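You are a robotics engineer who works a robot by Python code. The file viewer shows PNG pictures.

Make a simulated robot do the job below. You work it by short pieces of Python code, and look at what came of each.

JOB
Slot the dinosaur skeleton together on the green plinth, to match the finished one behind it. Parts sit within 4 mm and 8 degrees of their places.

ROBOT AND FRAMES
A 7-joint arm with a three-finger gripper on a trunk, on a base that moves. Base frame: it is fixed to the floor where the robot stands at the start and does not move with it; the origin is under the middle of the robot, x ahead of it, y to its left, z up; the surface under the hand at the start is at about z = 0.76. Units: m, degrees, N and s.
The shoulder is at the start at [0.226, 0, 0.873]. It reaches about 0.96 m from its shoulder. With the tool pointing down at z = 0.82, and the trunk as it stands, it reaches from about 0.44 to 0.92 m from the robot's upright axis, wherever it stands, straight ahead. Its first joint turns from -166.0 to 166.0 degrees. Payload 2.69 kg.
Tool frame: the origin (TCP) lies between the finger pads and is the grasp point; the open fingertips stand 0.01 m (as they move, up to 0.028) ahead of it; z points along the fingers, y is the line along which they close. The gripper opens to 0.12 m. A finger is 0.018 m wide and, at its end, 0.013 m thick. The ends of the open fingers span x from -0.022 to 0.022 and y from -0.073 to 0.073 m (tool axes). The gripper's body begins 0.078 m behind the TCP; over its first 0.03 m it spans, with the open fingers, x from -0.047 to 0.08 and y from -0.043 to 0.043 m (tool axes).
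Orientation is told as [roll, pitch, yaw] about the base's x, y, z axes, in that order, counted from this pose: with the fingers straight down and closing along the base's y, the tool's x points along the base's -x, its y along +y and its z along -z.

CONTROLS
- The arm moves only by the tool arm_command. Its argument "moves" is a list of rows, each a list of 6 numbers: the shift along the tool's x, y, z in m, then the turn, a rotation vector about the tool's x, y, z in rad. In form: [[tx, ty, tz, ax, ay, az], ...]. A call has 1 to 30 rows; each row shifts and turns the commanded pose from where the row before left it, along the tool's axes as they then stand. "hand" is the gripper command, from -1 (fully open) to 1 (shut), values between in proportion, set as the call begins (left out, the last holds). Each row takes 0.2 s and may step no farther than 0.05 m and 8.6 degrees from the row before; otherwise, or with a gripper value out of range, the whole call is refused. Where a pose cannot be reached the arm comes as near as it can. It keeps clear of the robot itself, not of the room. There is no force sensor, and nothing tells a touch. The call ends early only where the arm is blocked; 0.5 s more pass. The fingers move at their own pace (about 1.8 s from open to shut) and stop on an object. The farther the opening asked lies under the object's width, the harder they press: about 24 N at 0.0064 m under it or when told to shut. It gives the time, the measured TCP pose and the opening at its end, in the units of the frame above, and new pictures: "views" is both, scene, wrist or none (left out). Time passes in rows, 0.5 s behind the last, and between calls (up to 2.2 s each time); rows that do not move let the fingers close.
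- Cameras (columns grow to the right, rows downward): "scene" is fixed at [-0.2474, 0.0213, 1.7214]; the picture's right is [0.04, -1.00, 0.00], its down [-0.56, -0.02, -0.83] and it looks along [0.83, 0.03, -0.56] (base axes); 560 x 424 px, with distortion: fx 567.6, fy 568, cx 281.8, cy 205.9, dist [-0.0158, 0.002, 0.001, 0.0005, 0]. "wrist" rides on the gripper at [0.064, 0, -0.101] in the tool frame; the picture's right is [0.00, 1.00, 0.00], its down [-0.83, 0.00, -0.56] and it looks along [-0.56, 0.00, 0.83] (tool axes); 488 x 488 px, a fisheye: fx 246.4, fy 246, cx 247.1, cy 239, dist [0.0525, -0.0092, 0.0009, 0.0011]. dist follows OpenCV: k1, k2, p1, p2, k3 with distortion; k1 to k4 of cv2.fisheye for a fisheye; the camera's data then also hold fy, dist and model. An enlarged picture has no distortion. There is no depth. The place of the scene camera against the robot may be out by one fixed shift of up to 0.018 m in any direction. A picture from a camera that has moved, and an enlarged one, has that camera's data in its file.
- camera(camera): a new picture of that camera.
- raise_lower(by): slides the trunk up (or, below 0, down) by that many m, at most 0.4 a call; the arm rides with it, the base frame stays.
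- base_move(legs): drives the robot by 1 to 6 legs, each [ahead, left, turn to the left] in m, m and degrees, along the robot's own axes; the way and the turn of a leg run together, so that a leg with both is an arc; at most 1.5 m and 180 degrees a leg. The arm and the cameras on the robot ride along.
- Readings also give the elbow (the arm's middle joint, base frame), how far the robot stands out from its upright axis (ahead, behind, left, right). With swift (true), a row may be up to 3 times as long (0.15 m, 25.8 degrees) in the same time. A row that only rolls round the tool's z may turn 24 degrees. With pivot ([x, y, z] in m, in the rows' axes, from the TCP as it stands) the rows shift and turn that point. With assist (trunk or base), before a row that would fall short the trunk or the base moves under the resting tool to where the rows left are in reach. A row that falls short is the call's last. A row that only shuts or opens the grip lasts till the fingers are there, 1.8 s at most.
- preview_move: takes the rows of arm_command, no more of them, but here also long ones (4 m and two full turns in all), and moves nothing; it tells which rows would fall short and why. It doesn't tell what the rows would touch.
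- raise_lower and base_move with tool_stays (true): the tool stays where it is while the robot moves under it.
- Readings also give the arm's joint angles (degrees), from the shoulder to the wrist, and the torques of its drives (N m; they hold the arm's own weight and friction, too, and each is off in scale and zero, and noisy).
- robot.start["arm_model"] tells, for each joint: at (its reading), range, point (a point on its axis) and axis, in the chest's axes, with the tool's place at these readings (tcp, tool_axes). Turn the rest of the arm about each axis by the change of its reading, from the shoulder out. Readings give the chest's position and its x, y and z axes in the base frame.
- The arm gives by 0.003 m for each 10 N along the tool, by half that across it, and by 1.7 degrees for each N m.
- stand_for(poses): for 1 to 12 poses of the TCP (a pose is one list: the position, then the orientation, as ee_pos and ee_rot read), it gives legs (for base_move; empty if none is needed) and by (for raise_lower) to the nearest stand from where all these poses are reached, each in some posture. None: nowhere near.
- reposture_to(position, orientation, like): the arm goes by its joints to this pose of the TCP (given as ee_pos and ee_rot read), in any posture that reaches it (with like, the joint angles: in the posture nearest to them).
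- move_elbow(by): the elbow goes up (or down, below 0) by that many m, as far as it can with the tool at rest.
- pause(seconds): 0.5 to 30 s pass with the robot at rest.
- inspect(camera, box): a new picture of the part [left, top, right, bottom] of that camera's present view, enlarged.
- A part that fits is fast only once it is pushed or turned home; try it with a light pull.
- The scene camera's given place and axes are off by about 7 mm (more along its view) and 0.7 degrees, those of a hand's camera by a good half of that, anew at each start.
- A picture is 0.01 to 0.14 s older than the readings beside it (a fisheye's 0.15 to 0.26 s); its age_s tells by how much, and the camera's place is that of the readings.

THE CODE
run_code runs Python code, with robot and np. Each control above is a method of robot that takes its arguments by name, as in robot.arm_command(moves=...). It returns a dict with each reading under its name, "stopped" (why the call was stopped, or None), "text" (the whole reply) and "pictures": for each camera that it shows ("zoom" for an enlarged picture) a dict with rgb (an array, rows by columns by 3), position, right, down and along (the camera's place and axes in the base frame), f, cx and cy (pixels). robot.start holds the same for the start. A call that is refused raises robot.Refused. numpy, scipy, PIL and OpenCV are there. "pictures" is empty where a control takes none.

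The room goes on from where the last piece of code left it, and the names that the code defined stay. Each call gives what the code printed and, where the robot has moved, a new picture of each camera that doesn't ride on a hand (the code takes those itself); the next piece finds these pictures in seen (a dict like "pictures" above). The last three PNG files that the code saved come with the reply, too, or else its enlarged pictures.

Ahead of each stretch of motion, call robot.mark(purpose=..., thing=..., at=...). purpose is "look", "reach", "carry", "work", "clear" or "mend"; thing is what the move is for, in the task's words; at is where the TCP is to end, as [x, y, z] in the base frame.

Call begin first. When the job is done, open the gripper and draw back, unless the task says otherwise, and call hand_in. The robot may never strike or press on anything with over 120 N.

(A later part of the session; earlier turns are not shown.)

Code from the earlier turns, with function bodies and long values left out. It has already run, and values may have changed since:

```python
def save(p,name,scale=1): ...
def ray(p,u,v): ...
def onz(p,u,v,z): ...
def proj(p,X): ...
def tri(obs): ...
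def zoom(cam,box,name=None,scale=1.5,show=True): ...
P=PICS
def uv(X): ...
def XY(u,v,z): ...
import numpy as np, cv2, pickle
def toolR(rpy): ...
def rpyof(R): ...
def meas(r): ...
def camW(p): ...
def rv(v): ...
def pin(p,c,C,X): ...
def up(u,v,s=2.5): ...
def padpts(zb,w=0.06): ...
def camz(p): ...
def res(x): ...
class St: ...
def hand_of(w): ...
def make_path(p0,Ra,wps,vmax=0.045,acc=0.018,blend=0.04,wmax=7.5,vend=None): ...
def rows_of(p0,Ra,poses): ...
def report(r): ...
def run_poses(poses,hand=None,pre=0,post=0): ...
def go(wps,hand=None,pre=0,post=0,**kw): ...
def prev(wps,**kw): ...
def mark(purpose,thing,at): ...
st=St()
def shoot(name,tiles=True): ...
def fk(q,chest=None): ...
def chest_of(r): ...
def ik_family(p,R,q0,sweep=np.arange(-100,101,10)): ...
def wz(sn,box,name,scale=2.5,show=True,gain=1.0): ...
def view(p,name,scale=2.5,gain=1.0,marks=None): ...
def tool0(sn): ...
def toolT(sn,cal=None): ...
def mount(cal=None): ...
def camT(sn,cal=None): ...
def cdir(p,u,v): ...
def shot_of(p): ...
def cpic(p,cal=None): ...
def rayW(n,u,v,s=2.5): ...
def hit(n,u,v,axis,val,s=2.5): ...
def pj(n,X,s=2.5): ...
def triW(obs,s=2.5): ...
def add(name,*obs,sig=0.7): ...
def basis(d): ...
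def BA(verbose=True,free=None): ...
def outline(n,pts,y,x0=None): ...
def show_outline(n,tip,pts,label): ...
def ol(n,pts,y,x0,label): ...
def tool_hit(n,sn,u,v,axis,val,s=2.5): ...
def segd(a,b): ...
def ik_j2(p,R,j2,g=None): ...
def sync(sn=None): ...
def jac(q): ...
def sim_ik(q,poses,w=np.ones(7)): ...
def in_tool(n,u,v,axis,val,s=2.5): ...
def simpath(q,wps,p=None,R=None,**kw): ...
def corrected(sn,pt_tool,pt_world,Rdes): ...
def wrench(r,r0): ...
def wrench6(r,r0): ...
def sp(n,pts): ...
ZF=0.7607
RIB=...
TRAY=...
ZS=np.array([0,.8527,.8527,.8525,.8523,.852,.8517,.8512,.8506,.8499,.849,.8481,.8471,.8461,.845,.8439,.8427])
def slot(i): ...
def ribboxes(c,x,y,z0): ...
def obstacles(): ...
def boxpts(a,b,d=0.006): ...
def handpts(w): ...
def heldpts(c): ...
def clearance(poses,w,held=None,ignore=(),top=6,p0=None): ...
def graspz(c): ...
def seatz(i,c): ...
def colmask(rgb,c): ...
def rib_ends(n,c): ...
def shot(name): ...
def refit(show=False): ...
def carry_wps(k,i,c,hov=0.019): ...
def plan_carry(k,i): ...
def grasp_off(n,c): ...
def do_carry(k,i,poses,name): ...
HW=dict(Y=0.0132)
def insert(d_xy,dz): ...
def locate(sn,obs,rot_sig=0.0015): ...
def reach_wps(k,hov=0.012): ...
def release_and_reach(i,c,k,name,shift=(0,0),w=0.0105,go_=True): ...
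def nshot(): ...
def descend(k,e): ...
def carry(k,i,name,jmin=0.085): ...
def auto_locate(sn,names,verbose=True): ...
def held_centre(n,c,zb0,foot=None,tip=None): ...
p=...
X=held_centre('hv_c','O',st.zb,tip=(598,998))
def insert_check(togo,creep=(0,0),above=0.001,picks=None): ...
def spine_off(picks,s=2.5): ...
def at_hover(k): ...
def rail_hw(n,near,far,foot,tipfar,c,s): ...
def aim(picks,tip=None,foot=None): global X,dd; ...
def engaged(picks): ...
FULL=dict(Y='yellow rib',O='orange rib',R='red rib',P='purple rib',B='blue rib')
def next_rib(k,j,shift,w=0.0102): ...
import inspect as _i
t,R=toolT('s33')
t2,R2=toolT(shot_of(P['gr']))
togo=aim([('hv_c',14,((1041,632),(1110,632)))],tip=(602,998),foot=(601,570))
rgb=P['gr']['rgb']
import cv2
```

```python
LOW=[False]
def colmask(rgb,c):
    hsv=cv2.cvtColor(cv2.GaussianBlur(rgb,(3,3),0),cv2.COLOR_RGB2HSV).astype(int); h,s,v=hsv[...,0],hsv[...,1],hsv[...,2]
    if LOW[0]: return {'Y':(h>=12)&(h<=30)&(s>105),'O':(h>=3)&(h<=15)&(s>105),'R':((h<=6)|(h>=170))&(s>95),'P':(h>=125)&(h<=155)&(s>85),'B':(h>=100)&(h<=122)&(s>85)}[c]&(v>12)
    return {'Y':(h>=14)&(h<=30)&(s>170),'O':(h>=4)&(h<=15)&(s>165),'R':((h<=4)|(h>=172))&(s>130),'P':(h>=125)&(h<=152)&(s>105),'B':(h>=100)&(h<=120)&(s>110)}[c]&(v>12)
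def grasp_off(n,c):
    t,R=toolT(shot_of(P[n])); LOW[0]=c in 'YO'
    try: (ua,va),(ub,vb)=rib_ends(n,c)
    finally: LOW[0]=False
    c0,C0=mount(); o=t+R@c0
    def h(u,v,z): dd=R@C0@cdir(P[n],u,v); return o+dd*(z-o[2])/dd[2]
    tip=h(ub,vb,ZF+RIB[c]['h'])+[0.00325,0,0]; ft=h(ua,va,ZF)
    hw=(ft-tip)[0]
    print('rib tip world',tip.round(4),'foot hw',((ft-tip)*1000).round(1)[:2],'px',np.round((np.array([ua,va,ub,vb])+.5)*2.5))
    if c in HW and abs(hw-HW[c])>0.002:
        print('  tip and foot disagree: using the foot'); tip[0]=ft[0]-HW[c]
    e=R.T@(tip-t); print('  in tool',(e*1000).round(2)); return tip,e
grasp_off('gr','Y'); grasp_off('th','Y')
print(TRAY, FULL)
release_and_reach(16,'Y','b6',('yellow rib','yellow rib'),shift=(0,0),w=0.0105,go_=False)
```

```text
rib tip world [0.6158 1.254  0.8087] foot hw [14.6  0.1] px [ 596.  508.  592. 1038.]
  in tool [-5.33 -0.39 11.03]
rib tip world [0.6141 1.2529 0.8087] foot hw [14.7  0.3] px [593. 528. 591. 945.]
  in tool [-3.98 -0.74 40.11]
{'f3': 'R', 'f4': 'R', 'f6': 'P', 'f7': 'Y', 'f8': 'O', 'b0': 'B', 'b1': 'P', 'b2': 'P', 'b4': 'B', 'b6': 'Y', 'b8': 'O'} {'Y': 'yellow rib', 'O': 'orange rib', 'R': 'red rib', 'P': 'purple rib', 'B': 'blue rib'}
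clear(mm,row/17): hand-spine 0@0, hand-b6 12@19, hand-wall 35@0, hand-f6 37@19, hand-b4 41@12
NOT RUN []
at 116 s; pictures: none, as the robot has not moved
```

```python
def grasp_off(n,c):
    t,R=toolT(shot_of(P[n])); (ua,va),_=rib_ends(n,c); LOW[0]=c in 'YO'
    try: _,(ub,vb)=rib_ends(n,c)
    finally: LOW[0]=False
    c0,C0=mount(); o=t+R@c0
    def h(u,v,z): dd=R@C0@cdir(P[n],u,v); return o+dd*(z-o[2])/dd[2]
    tip=h(ub,vb,ZF+RIB[c]['h'])+[0.00325,0,0]; ft=h(ua,va,ZF)
    hw=(ft-tip)[0]
    print('rib tip world',tip.round(4),'foot hw',((ft-tip)*1000).round(1)[:2],'px',np.round((np.array([ua,va,ub,vb])+.5)*2.5))
    if c in HW and abs(hw-HW[c])>0.002:
        print('  tip and foot disagree: using the foot'); tip[0]=ft[0]-HW[c]
    e=R.T@(tip-t); print('  in tool',(e*1000).round(2)); return tip,e
grasp_off('gr','Y'); grasp_off('th','Y')
next_rib('b6',15,(0,0),w=0.0105)
```

```text
rib tip world [0.6158 1.254  0.8087] foot hw [12.8  0.2] px [ 595.  530.  592. 1038.]
  in tool [-5.33 -0.39 11.03]
rib tip world [0.6141 1.2529 0.8087] foot hw [13.5  0.3] px [592. 540. 591. 945.]
  in tool [-3.98 -0.74 40.11]
clear(mm,row/17): hand-spine 0@0, hand-b6 12@19, hand-wall 35@0, hand-f6 37@19, hand-b4 41@12
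t 117.2 meas [0.873  1.0337 0.8822] [   0.1   -0.  -179.8] | cmd [0.8733 1.0341 0.882 ] [   0.      0.   -179.83] | grip 0.0108 stopped None
   q [-53.8, 106.0, 90.7, 95.7, 74.0, 87.7, -43.3] elbow [0.588 1.256 1.124] trunk [-0.599, 0.014] tau [-0.4, 16.47, -10.59, -3.75, 0.14, 0.01, 0.03]
   EXTRA {"joints allow a turn about the tool's z of": [210.0, -130.0]}
t 120.9 meas [0.7019 1.4506 0.8493] [   0.1   -0.  -179.8] | cmd [0.7002 1.451  0.8487] [   0.      0.   -179.55] | grip 0.0108 stopped None
   q [-96.6, 98.9, 90.6, 86.1, 81.0, 90.1, 8.7] elbow [0.35  1.358 1.078] trunk [-0.599, 0.014] tau [-0.56, 18.32, -11.08, -1.99, 0.09, -0.06, 0.07]
   EXTRA {"joints allow a turn about the tool's z of": [160.0, -180.0]}
refit [ 0.15  0.   -0.06] [-0.01  0.01 -0.02] last res [ 1.32 -0.76  0.14 -0.16  0.04 -0.09]
rib tip world [0.7007 1.4491 0.8087] foot hw [13.1 -0. ] px [614. 512. 614. 910.]
  in tool [-1.    0.98 40.09]
t 122.0 meas [0.7008 1.4481 0.8211] [   0.1    0.  -179.6] | cmd [0.6994 1.45   0.8206] [   0.01   -0.01 -179.57] | grip 0.0188 stopped None
   q [-96.9, 96.9, 92.5, 87.3, 82.8, 87.8, 7.9] elbow [0.348 1.362 1.067] trunk [-0.599, 0.014] tau [-0.68, 18.56, -10.94, -1.91, 0.12, -0.06, 0.07]
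   EXTRA {"joints allow a turn about the tool's z of": [160.0, -180.0]}
rib tip world [0.7013 1.4492 0.8087] foot hw [12.8  0.1] px [602. 450. 598. 950.]
  in tool [ 0.84  0.   11.61]
refit [ 0.13 -0.04 -0.05] [-0.01  0.   -0.01] last res [ 0.99 -0.75 -0.2  -0.11  0.    0.1 ]
zb 0.05971032181864089
clear(mm,row/20): part-spine 0@17, hand-rib16 5@22, part-rib16 10@16, hand-spine 18@22, hand-f6 36@0, hand-wall 38@21
n 17 end q [-52. 108.  90.  96.  72.  88. -45.] j2 range 98.0 111.0 j6 max 97.0 card min 0.128 at 16
t 126.9 meas [0.8691 1.0128 0.9026] [   0.1    0.  -179.6] | cmd [0.8697 1.0125 0.9029] [   0.      0.   -179.83] | grip 0.006 stopped None
   q [-52.0, 108.6, 89.6, 95.7, 71.4, 88.5, -45.5] elbow [0.587 1.244 1.136] trunk [-0.599, 0.014] tau [-0.48, 16.26, -10.66, -3.67, 0.13, -0.1, 0.1]
   EXTRA {"joints allow a turn about the tool's z of": [220.0, -130.0]}
s37 n [26  0  0 10] d [-0.43 -0.   -0.12] [ 0.01  0.01 -0.01] rms 0.18 -> [0.8694 1.0129 0.9026] [   0.09   -0.03 -179.45]
err [-0.3638  0.3562 -0.3055]
at 127 s; pictures: scene, hv_w.png, hv_c.png
```

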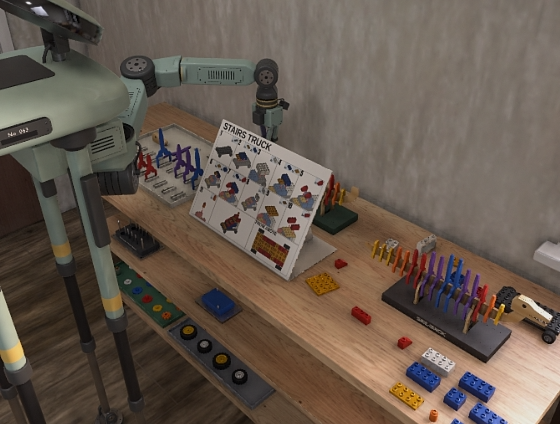

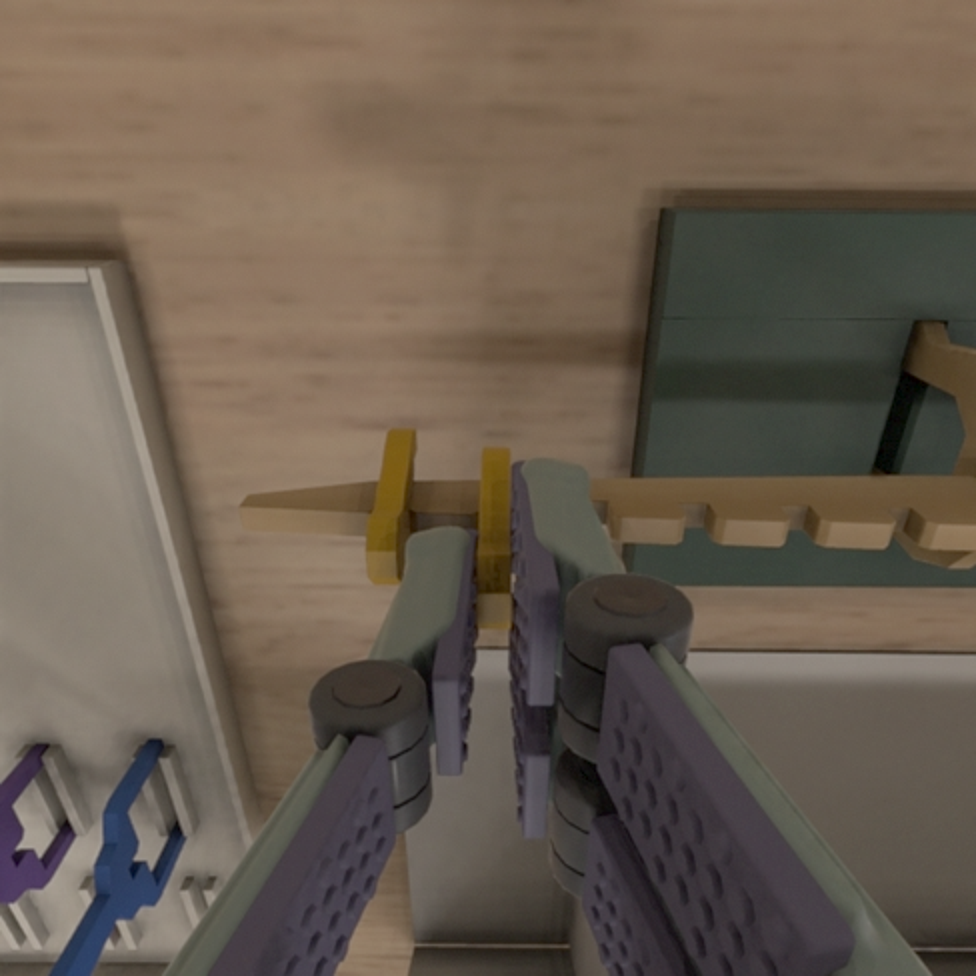

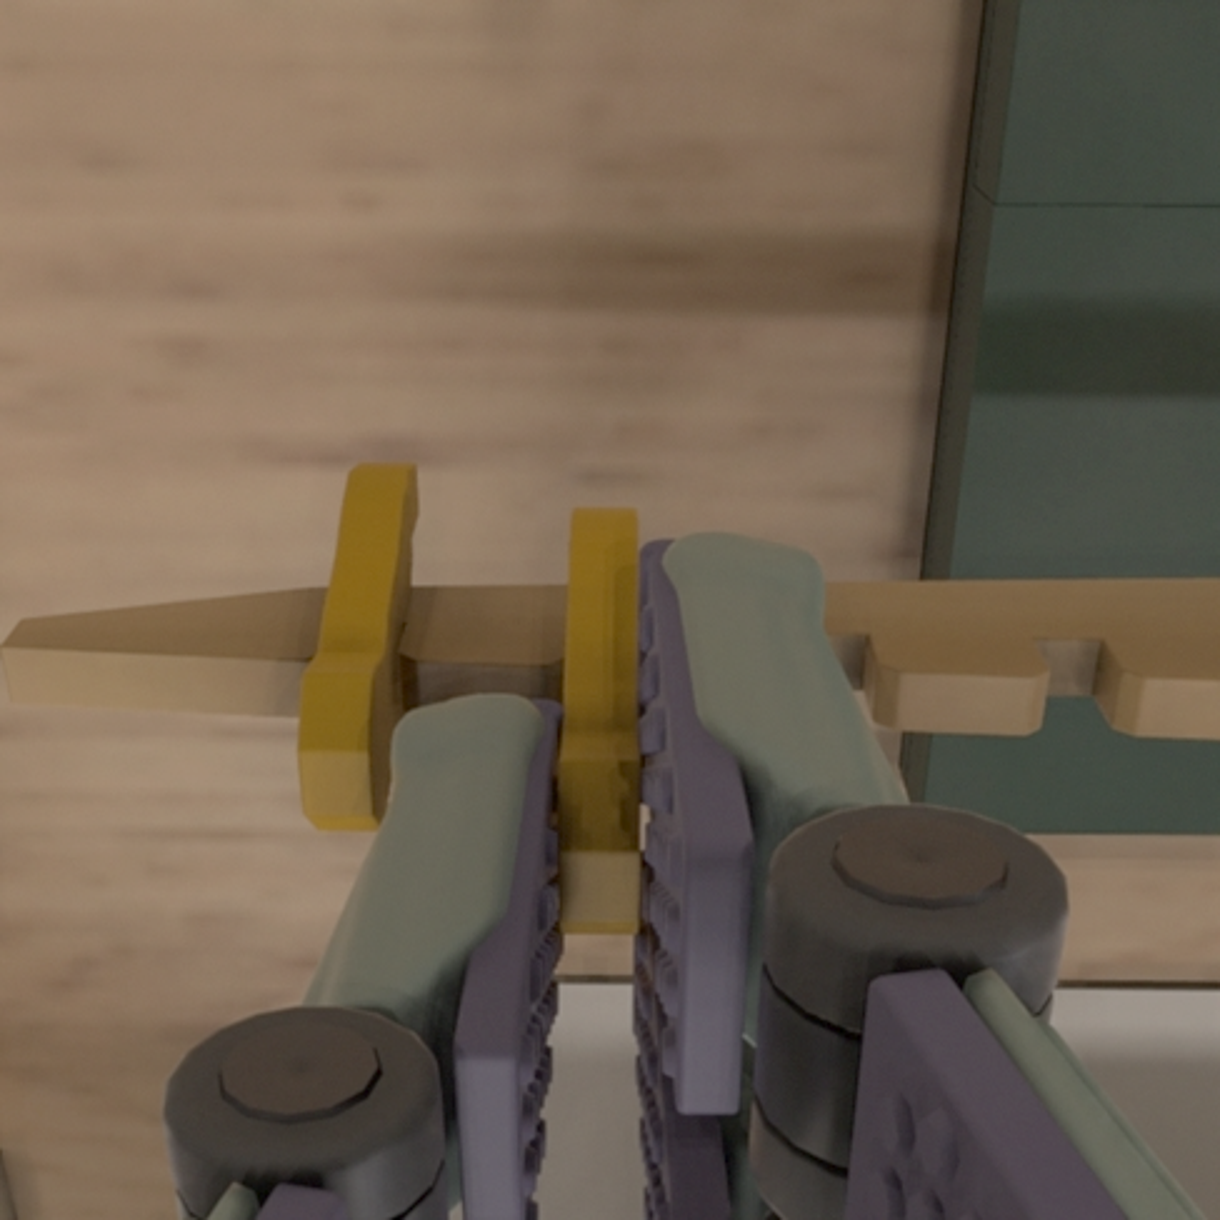

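```python
togo=aim([('hv_c',13,((1035,639),(1104,639)))],tip=(600,934),foot=(604,508))
def seat_check(i,c,foot,tipfar,n='hv_c',s=2.5):
    # height of a placed rib from the x of its foot and its tip
    f=lambda dz: (hit(n,*foot,2,slot(i)[2]-RIB[c]['s']+dz,s)-[HW[c],0,0], hit(n,*tipfar,2,slot(i)[2]-RIB[c]['s']+RIB[c]['h']+dz,s)+[0.00325,0,0])
    F,T=f(0); print('rib',i,'foot',((F-slot(i))*1000).round(1)[:2],'tip',((T-slot(i))*1000).round(1)[:2],'(if seated)')
seat_check(16,'Y',(386,464),(346,830))
```

```text
px foot [604. 508.] tip [600. 934.] | foot [ 1.16  0.11 58.29] tip [ 0.9   0.04 10.29]
slot 13 d [-1.03  0.14] w 6.5
to go [ -2.3   -0.1  -20.41] hover err [-0.36  0.36 -0.31]
rib 16 foot [-1.7  0.8] tip [-2.6 -0. ] (if seated)
at 127 s; pictures: none, as the robot has not moved
```

```python
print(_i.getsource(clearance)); 
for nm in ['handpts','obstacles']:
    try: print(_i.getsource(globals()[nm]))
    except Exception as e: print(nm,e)
p=st.p+[togo[0],togo[1],togo[2]+0.001]
clearance([(p,st.R)],0.006); clearance([(p+[0,-0.001,0],st.R)],0.0102)
```

```text
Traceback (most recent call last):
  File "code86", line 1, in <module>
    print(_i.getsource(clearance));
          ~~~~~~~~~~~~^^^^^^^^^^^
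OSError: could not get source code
at 127 s; pictures: none, as the robot has not moved
```

```python
p=st.p+[togo[0],togo[1],togo[2]+0.001]
clearance([(p,st.R)],0.006); clearance([(p+[0,-0.001,0],st.R)],0.0102)
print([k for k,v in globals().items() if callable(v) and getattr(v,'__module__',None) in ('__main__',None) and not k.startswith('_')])
```

```text
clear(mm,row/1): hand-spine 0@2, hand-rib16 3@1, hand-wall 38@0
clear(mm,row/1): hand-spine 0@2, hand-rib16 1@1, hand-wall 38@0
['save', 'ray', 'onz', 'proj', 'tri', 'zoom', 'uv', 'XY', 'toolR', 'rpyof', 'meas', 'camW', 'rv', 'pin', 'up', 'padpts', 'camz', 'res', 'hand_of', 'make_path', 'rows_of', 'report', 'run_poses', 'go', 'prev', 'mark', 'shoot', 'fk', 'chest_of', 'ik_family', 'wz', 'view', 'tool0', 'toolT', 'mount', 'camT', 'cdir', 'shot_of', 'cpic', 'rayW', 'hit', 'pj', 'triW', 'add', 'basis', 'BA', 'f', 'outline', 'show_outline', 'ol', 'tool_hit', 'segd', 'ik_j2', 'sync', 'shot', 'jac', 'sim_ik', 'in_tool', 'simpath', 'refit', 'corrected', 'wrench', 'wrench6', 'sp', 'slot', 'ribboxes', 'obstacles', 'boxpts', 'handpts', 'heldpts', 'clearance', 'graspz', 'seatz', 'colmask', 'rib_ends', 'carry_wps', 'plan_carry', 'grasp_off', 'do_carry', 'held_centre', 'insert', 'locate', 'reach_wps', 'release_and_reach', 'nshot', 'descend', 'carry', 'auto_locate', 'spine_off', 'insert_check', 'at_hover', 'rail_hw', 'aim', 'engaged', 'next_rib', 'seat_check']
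at 127 s; pictures: none, as the robot has not moved
```

```python
insert_check(togo,creep=(0.0001,-0.00025),above=0.0008)
view(P['in_c'],'in_c',2.5,1.5)
```

```text
t 128.4 meas [0.8662 1.0128 0.883 ] [   0.1    0.  -179.6] | cmd [0.8673 1.0127 0.8833] [   0.      0.   -179.83] | grip 0.006 stopped None
   q [-52.3, 107.4, 91.0, 97.0, 72.8, 86.9, -46.1] elbow [0.59  1.249 1.127] trunk [-0.599, 0.014] tau [-0.18, 16.41, -10.66, -3.81, 0.14, -0.1, 0.03]
   EXTRA {"joints allow a turn about the tool's z of": [220.0, -130.0]}
force [-0.4  0.3 -0.1]
s38 n [24  0  0 14] d [ 0.1  -0.    1.14] [-0.01  0.02 -0.01] rms 0.14 -> [0.8674 1.0133 0.884 ] [   0.11   -0.03 -179.52]
rib against the slot as it stood (mm) [0.33 0.5  1.81] cmd err [0.07 0.62 0.71]
at 128 s; pictures: scene, in_c.png
```

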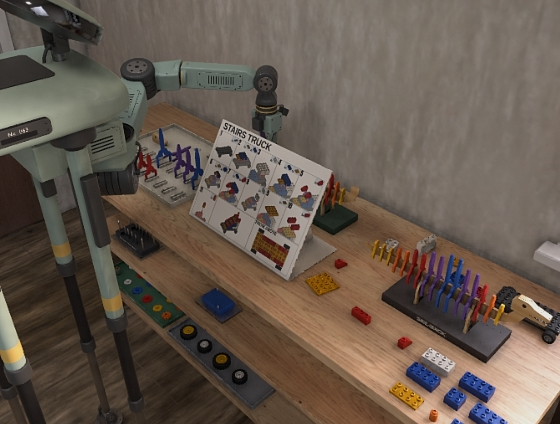

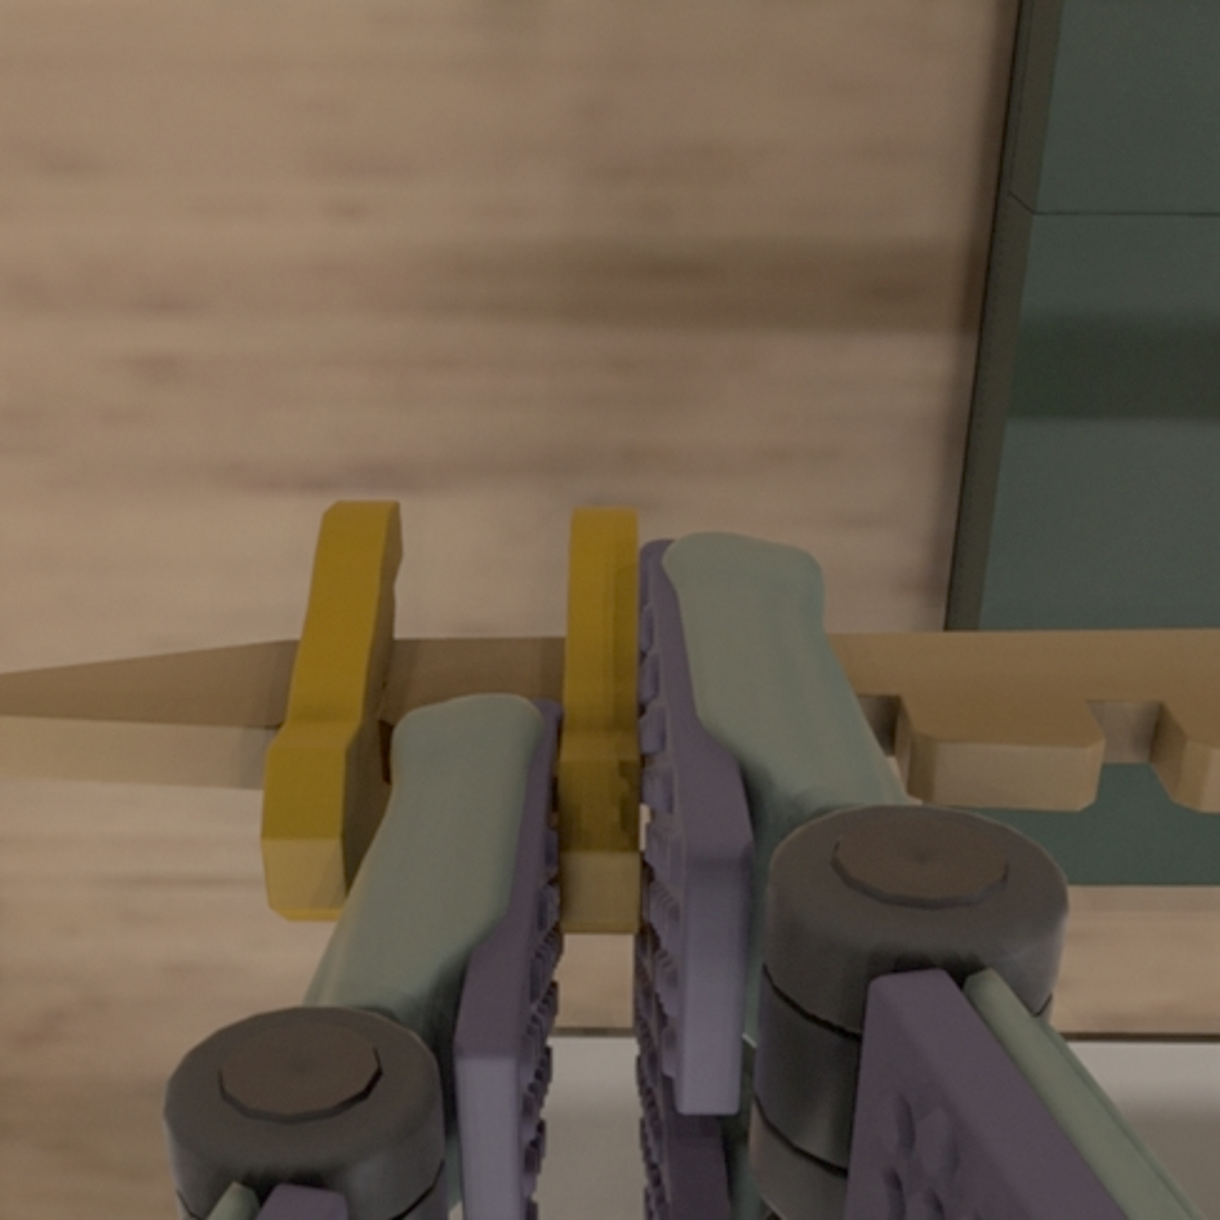

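```python
engaged([('in_c',13,((1087,700),(1163,700)))])
seat_check(16,'Y',(367,501),(308,920),'in_c')
next_rib('f7',14,(0,-0.0008),w=0.0102)
```

```text
slot 13 d [-1.05  0.28] w 6.5
rib - spine now [0.35 0.36 1.81]
rib 16 foot [-1.6  0.8] tip [-2.2  0.7] (if seated)
clear(mm,row/20): hand-spine 0@0, hand-rib16 1@1, hand-f7 12@22, hand-f6 14@22, hand-f8 27@22
t 129.2 meas [0.8664 1.0127 0.8832] [   0.1    0.  -179.6] | cmd [0.8673 1.0119 0.8833] [   0.      0.   -179.83] | grip 0.01 stopped None
   q [-52.3, 107.4, 91.0, 97.0, 72.8, 86.8, -46.1] elbow [0.59  1.249 1.127] trunk [-0.599, 0.014] tau [-0.07, 16.42, -10.92, -3.54, 0.09, 0.01, 0.02]
   EXTRA {"joints allow a turn about the tool's z of": [220.0, -130.0]}
t 133.7 meas [0.6145 1.4999 0.8463] [   0.1    0.  -179.6] | cmd [0.6158 1.5002 0.8487] [   0.      0.   -179.55] | grip 0.01 stopped None
   q [-107.5, 97.7, 89.4, 87.8, 82.2, 91.0, 17.6] elbow [0.282 1.358 1.073] trunk [-0.599, 0.014] tau [-0.63, 17.93, -10.71, -1.78, 0.17, -0.11, -0.02]
   EXTRA {"joints allow a turn about the tool's z of": [150.0, -190.0]}
refit [-0.15  0.04 -0.21] [-0.02 -0.01  0.01] last res [-0.72  0.63 -1.33 -0.08  0.03  0.09]
rib tip world [0.6139 1.4984 0.8087] foot hw [14.7  0.2] px [630. 500. 633. 920.]
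  in tool [-1.02  2.44 38.46]
t 134.8 meas [0.6127 1.4979 0.8208] [   0.1    0.  -179.6] | cmd [0.6147 1.4978 0.822 ] [   0.02    0.01 -179.54] | grip 0.0188 stopped None
   q [-107.8, 95.9, 91.2, 89.0, 83.9, 88.9, 16.9] elbow [0.279 1.357 1.059] trunk [-0.599, 0.014] tau [0.18, 18.1, -11.16, -1.65, 0.09, -0.01, 0.07]
   EXTRA {"joints allow a turn about the tool's z of": [150.0, -190.0]}
rib tip world [0.6142 1.499  0.8087] foot hw [13.4  0.3] px [588. 440. 584. 945.]
  in tool [ 0.87 -0.87 12.14]
refit [-0.13 -0.02 -0.13] [-0.01  0.    0.01] last res [-1.17  0.31 -1.06 -0.04  0.09  0.07]
zb 0.06067239881085407
clear(mm,row/24): part-spine 0@22, hand-f6 5@0, hand-rib15 5@26, part-rib15 11@20, hand-spine 19@26, part-rib16 25@19
n 21 end q [-49. 109.  90.  96.  71.  88. -47.] j2 range 97.0 112.0 j6 max 101.0 card min 0.125 at 20
t 140.6 meas [0.8701 0.9904 0.9044] [   0.1    0.  -179.6] | cmd [0.8698 0.9905 0.904 ] [   0.      0.   -179.83] | grip 0.006 stopped None
   q [-49.4, 109.5, 90.6, 95.3, 70.6, 87.6, -47.4] elbow [0.599 1.232 1.141] trunk [-0.599, 0.014] tau [-0.5, 16.56, -10.48, -3.91, 0.05, 0.04, 0.04]
   EXTRA {"joints allow a turn about the tool's z of": [220.0, -130.0]}
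s41 n [26  0  0 20] d [-0.14  0.   -0.57] [ 0.02 -0.01 -0.01] rms 0.15 -> [0.8708 0.9904 0.9038] [   0.09   -0.05 -179.44]
err [ 1.0134 -0.1056 -0.2396]
at 141 s; pictures: scene, hv_w.png, hv_c.png
```

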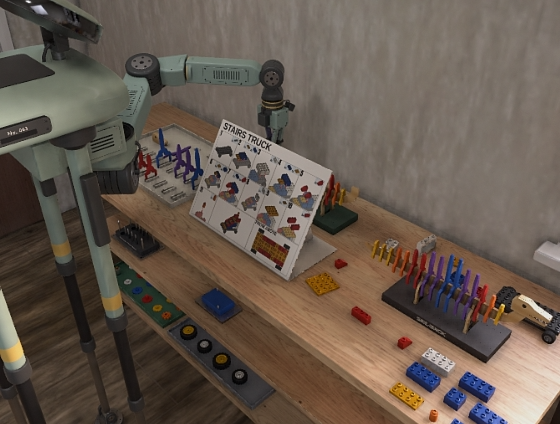

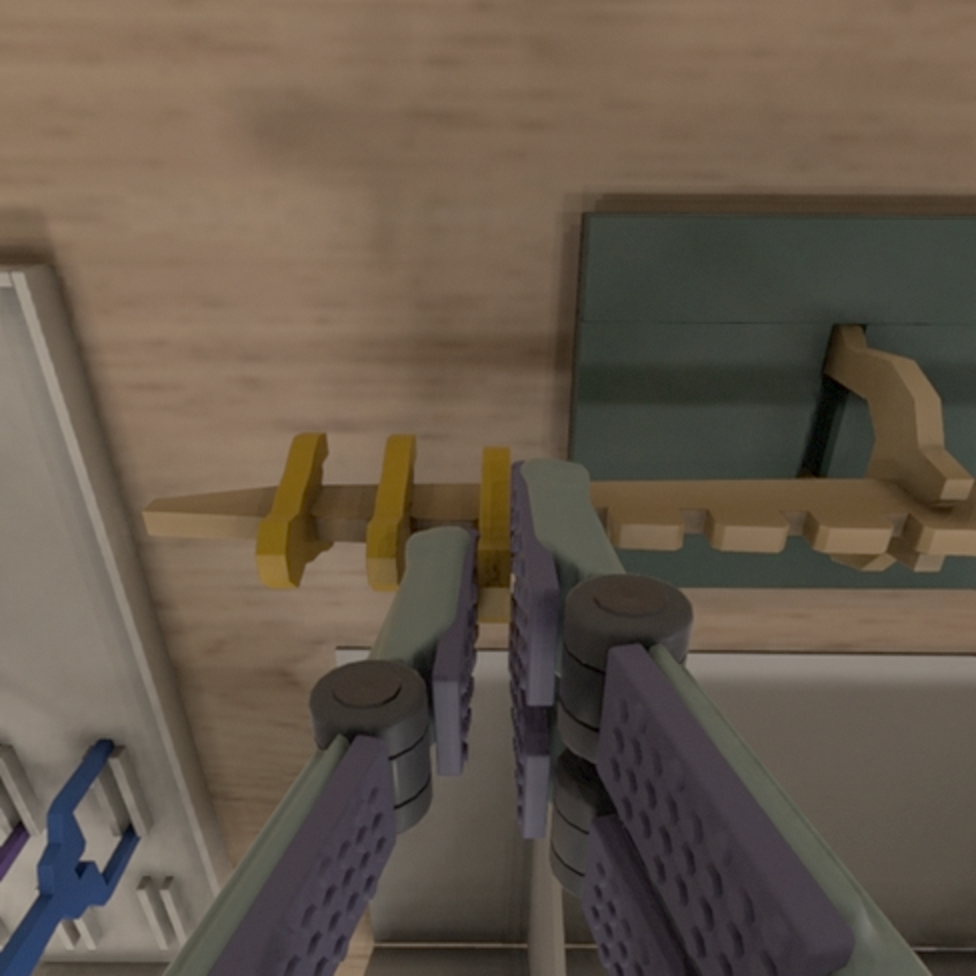

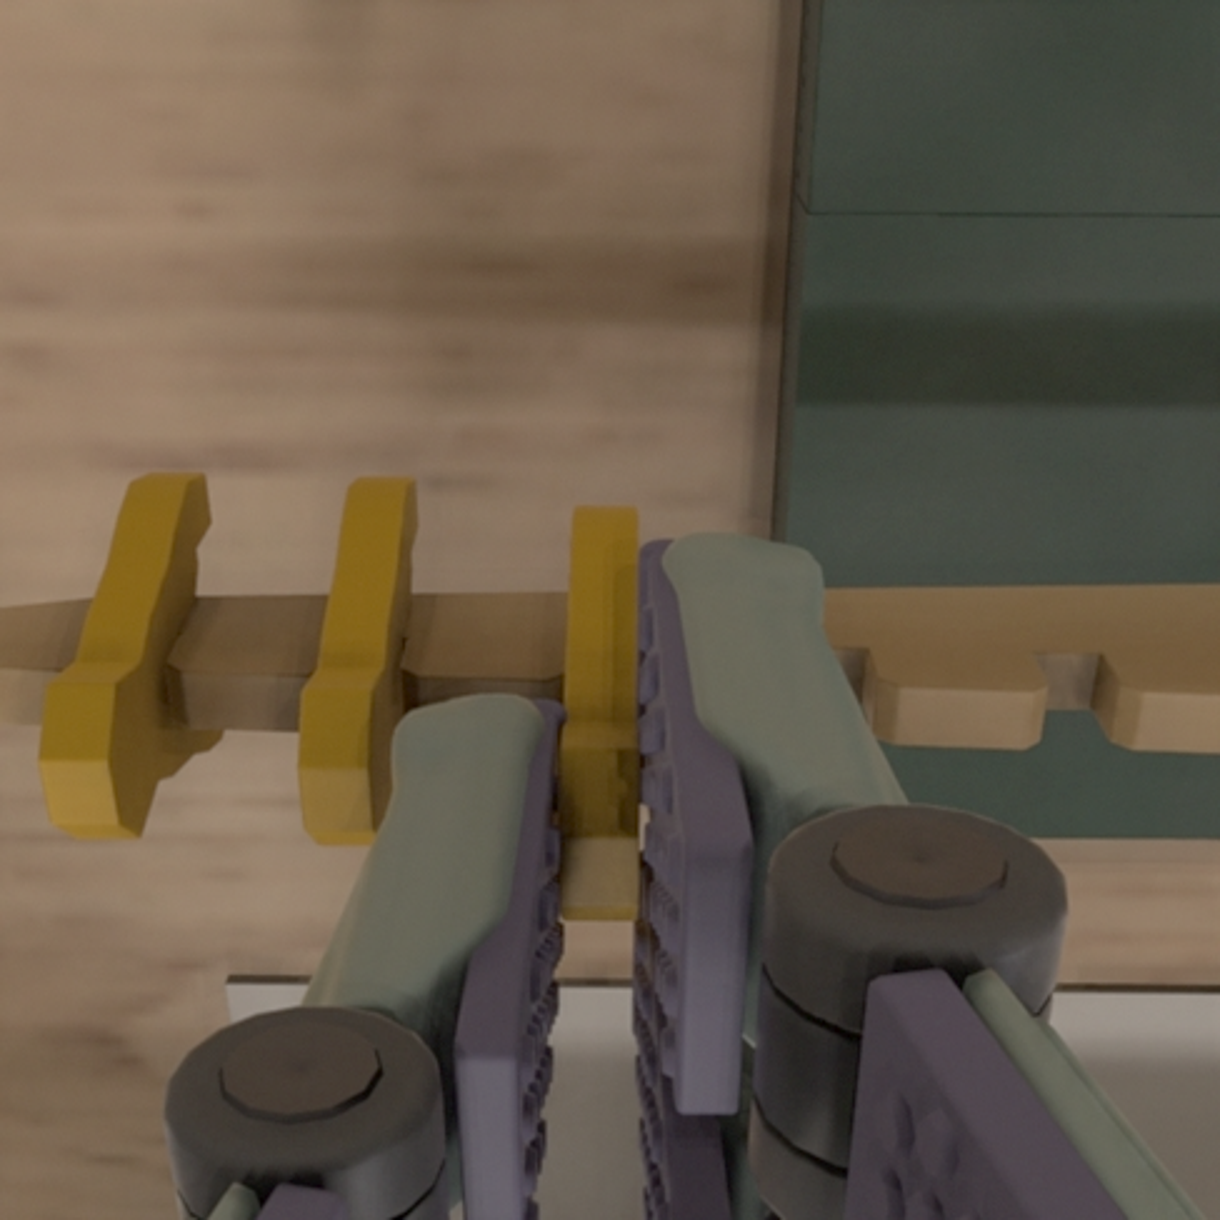

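```python
togo=aim([('hv_c',12,((1033,653),(1102,653)))],tip=(600,920),foot=(605,506))
seat_check(15,'Y',(385,478),(346,844)); seat_check(16,'Y',(172,473),(100,838))
insert_check(togo,creep=(-0.0006,0.0001),above=0.0005)
view(P['in_c'],'in_c',2.5,1.5)
```

```text
px foot [606. 506.] tip [600. 920.] | foot [ 0.78  0.19 60.06] tip [ 1.03  0.03 12.06]
slot 12 d [-1.14 -0.41] w 6.6
to go [ -3.61  -0.13 -18.7 ] hover err [ 1.01 -0.11 -0.24]
rib 15 foot [-1.8  0.5] tip [-2.5 -0.4] (if seated)
rib 16 foot [-1.9  0.8] tip [-2.8 -1. ] (if seated)
t 142.2 meas [0.8663 0.9902 0.8877] [   0.1    0.  -179.6] | cmd [0.8668 0.9903 0.8858] [   0.      0.   -179.83] | grip 0.006 stopped None
   q [-49.8, 108.4, 91.8, 97.0, 71.8, 86.1, -48.3] elbow [0.598 1.238 1.136] trunk [-0.599, 0.014] tau [-0.45, 15.96, -10.29, -3.11, 0.17, -0.12, 0.04]
   EXTRA {"joints allow a turn about the tool's z of": [220.0, -130.0]}
force [0.8 0.5 1.1]
s42 n [21  0  0 20] d [ 1.02  0.01 -1.37] [ 0.03 -0.04  0.03] rms 0.14 -> [0.8672 0.99   0.8866] [   0.09    0.04 -179.42]
rib against the slot as it stood (mm) [ 0.02 -0.27  1.52] cmd err [ 0.38 -0.27  0.78]
at 142 s; pictures: scene, in_c.png
```

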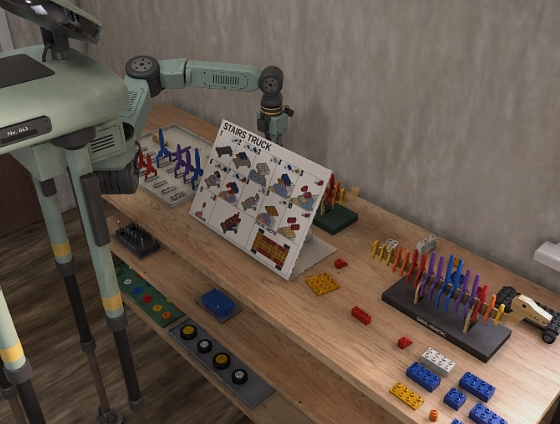

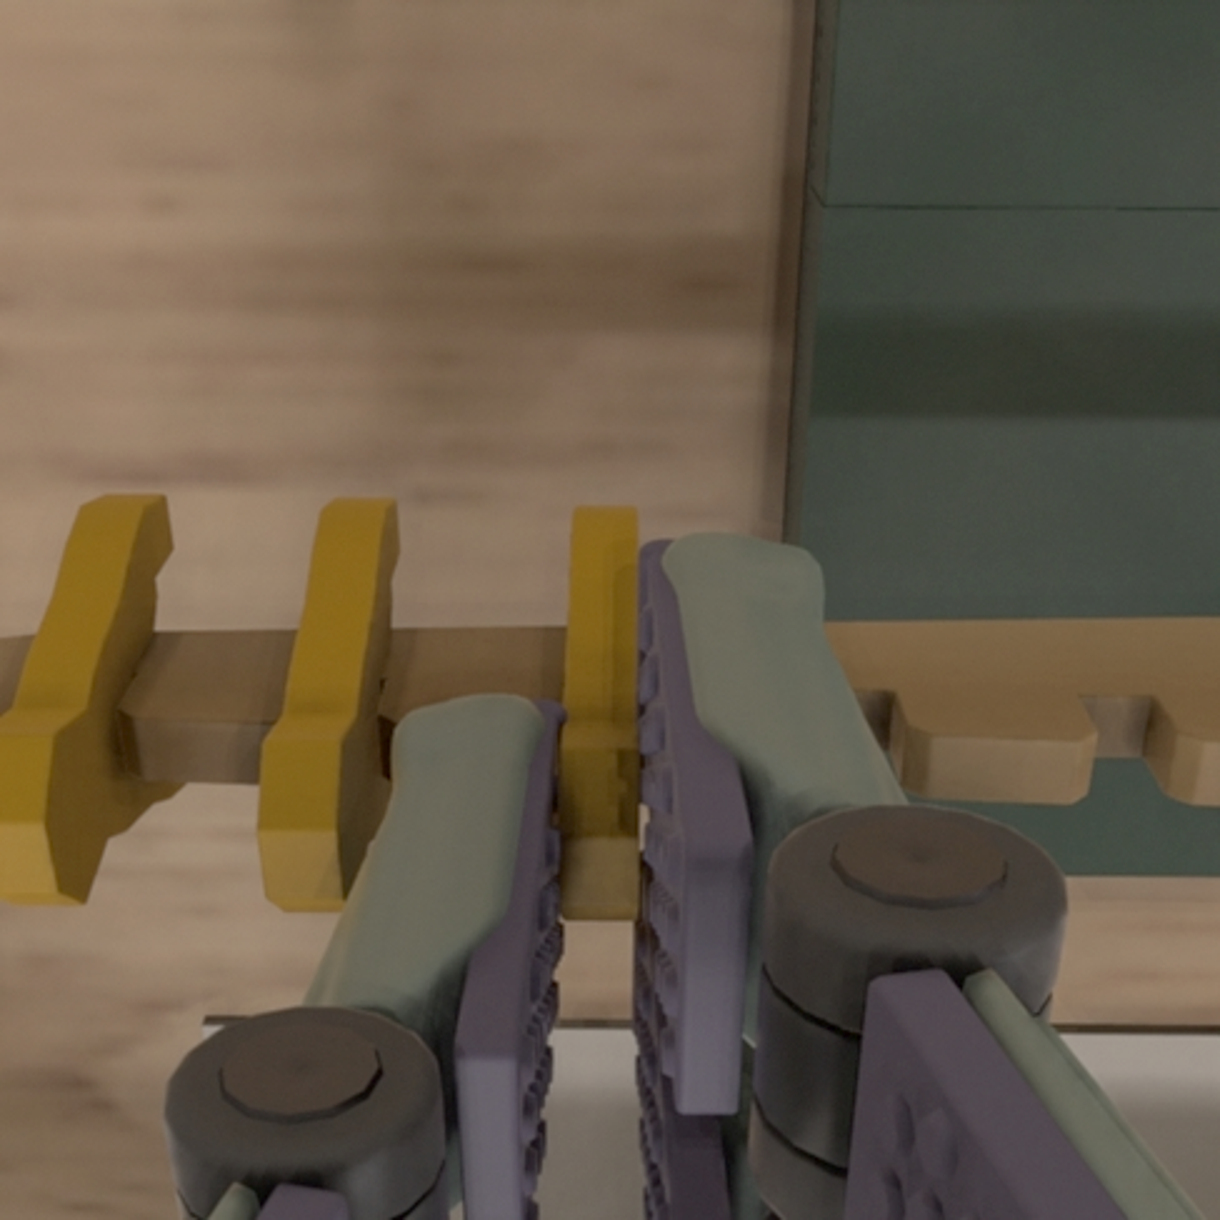

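```python
engaged([('in_c',12,((1079,695),(1155,695)))])
next_rib('b8',13,(0,-0.0008),w=0.0102)
```

```text
slot 12 d [-1.46 -0.73] w 6.5
rib - spine now [0.34 0.05 1.52]
clear(mm,row/20): hand-spine 1@0, hand-rib15 1@1, hand-b8 12@22, hand-rib16 23@1, hand-f8 57@22
t 143.0 meas [0.8663 0.9902 0.8876] [   0.1    0.  -179.6] | cmd [0.8668 0.9895 0.8858] [   0.      0.   -179.83] | grip 0.0101 stopped None
   q [-49.8, 108.4, 91.8, 97.0, 71.8, 86.0, -48.3] elbow [0.598 1.238 1.136] trunk [-0.599, 0.014] tau [-0.55, 16.29, -10.78, -3.54, 0.07, 0.01, 0.01]
   EXTRA {"joints allow a turn about the tool's z of": [220.0, -130.0]}
t 147.5 meas [0.6983 1.549  0.8666] [   0.1    0.  -179.6] | cmd [0.6993 1.5498 0.8667] [   0.      0.   -179.55] | grip 0.0101 stopped None
   q [-89.7, 99.4, 92.4, 61.4, 80.5, 92.5, 26.2] elbow [0.394 1.357 1.081] trunk [-0.599, 0.014] tau [-0.41, 22.05, -9.57, -1.83, 0.06, -0.02, -0.01]
   EXTRA {"joints allow a turn about the tool's z of": [140.0, -200.0]}
refit [-0.04 -0.03 -0.12] [-0.01  0.    0.01] last res [-0.3  -0.14 -0.87 -0.12  0.01  0.1 ]
rib tip world [0.6981 1.5474 0.8267] foot hw [17.4  0.2] px [624. 418. 629. 915.]
  in tool [-0.88  2.12 39.01]
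t 148.5 meas [0.6981 1.5476 0.8317] [   0.1    0.  -179.5] | cmd [0.6985 1.5476 0.8326] [   0.01   -0.   -179.54] | grip 0.0187 stopped None
   q [-90.4, 97.0, 93.9, 63.2, 81.9, 89.8, 25.3] elbow [0.392 1.361 1.063] trunk [-0.599, 0.014] tau [-0.87, 21.29, -9.93, -1.66, 0.14, -0.08, -0.02]
   EXTRA {"joints allow a turn about the tool's z of": [140.0, -200.0]}
rib tip world [0.7    1.5467 0.8267] foot hw [16.6  0.2] px [617. 350. 619. 998.]
  in tool [1.63 1.29 4.88]
t 148.9 meas [0.6988 1.5465 0.8311] [   0.1    0.  -179.5] | cmd [0.7001 1.5463 0.8326] [   0.01   -0.   -179.54] | grip 0.0187 stopped None
   q [-90.3, 97.0, 93.9, 63.4, 81.9, 89.8, 25.1] elbow [0.391 1.359 1.065] trunk [-0.599, 0.014] tau [-0.06, 22.03, -9.54, -1.87, 0.08, -0.02, -0.05]
   EXTRA {"joints allow a turn about the tool's z of": [140.0, -200.0]}
rib tip world [0.7003 1.5462 0.8267] foot hw [17.4  0.3] px [ 607.  352.  605. 1012.]
  in tool [0.61 0.47 4.81]
refit [-0.04  0.01 -0.2 ] [-0.02  0.01  0.  ] last res [-0.35  0.35 -0.86 -0.05  0.01  0.14]
zb 0.07124151391363587
clear(mm,row/23): part-spine 0@20, hand-rib14 10@25, part-rib14 10@19, part-rib15 21@18, part-rib16 24@17, hand-spine 25@25
n 20 end q [-47. 110.  91.  95.  70.  88. -49.] j2 range 98.0 114.0 j6 max 100.0 card min 0.128 at 19
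t 154.5 meas [0.8683 0.9707 0.9109] [   0.2    0.4 -179.9] | cmd [0.8699 0.9685 0.9101] [   0.      0.   -179.83] | grip 0.006 stopped None
   q [-47.3, 107.6, 87.7, 95.3, 72.4, 90.3, -50.0] elbow [0.611 1.224 1.131] trunk [-0.599, 0.014] tau [-0.3, 16.14, -10.73, -3.29, 0.09, 0.0, 0.03]
   EXTRA {"joints allow a turn about the tool's z of": [220.0, -130.0]}
s46 n [31  0  0 25] d [-0.11  0.   -1.47] [ 0.01 -0.02 -0.02] rms 0.12 -> [0.8693 0.9705 0.9103] [   0.16    0.27 -179.84]
err [-0.6207  2.0155  0.196 ]
at 155 s; pictures: scene, hv_w.png, hv_c.png
```

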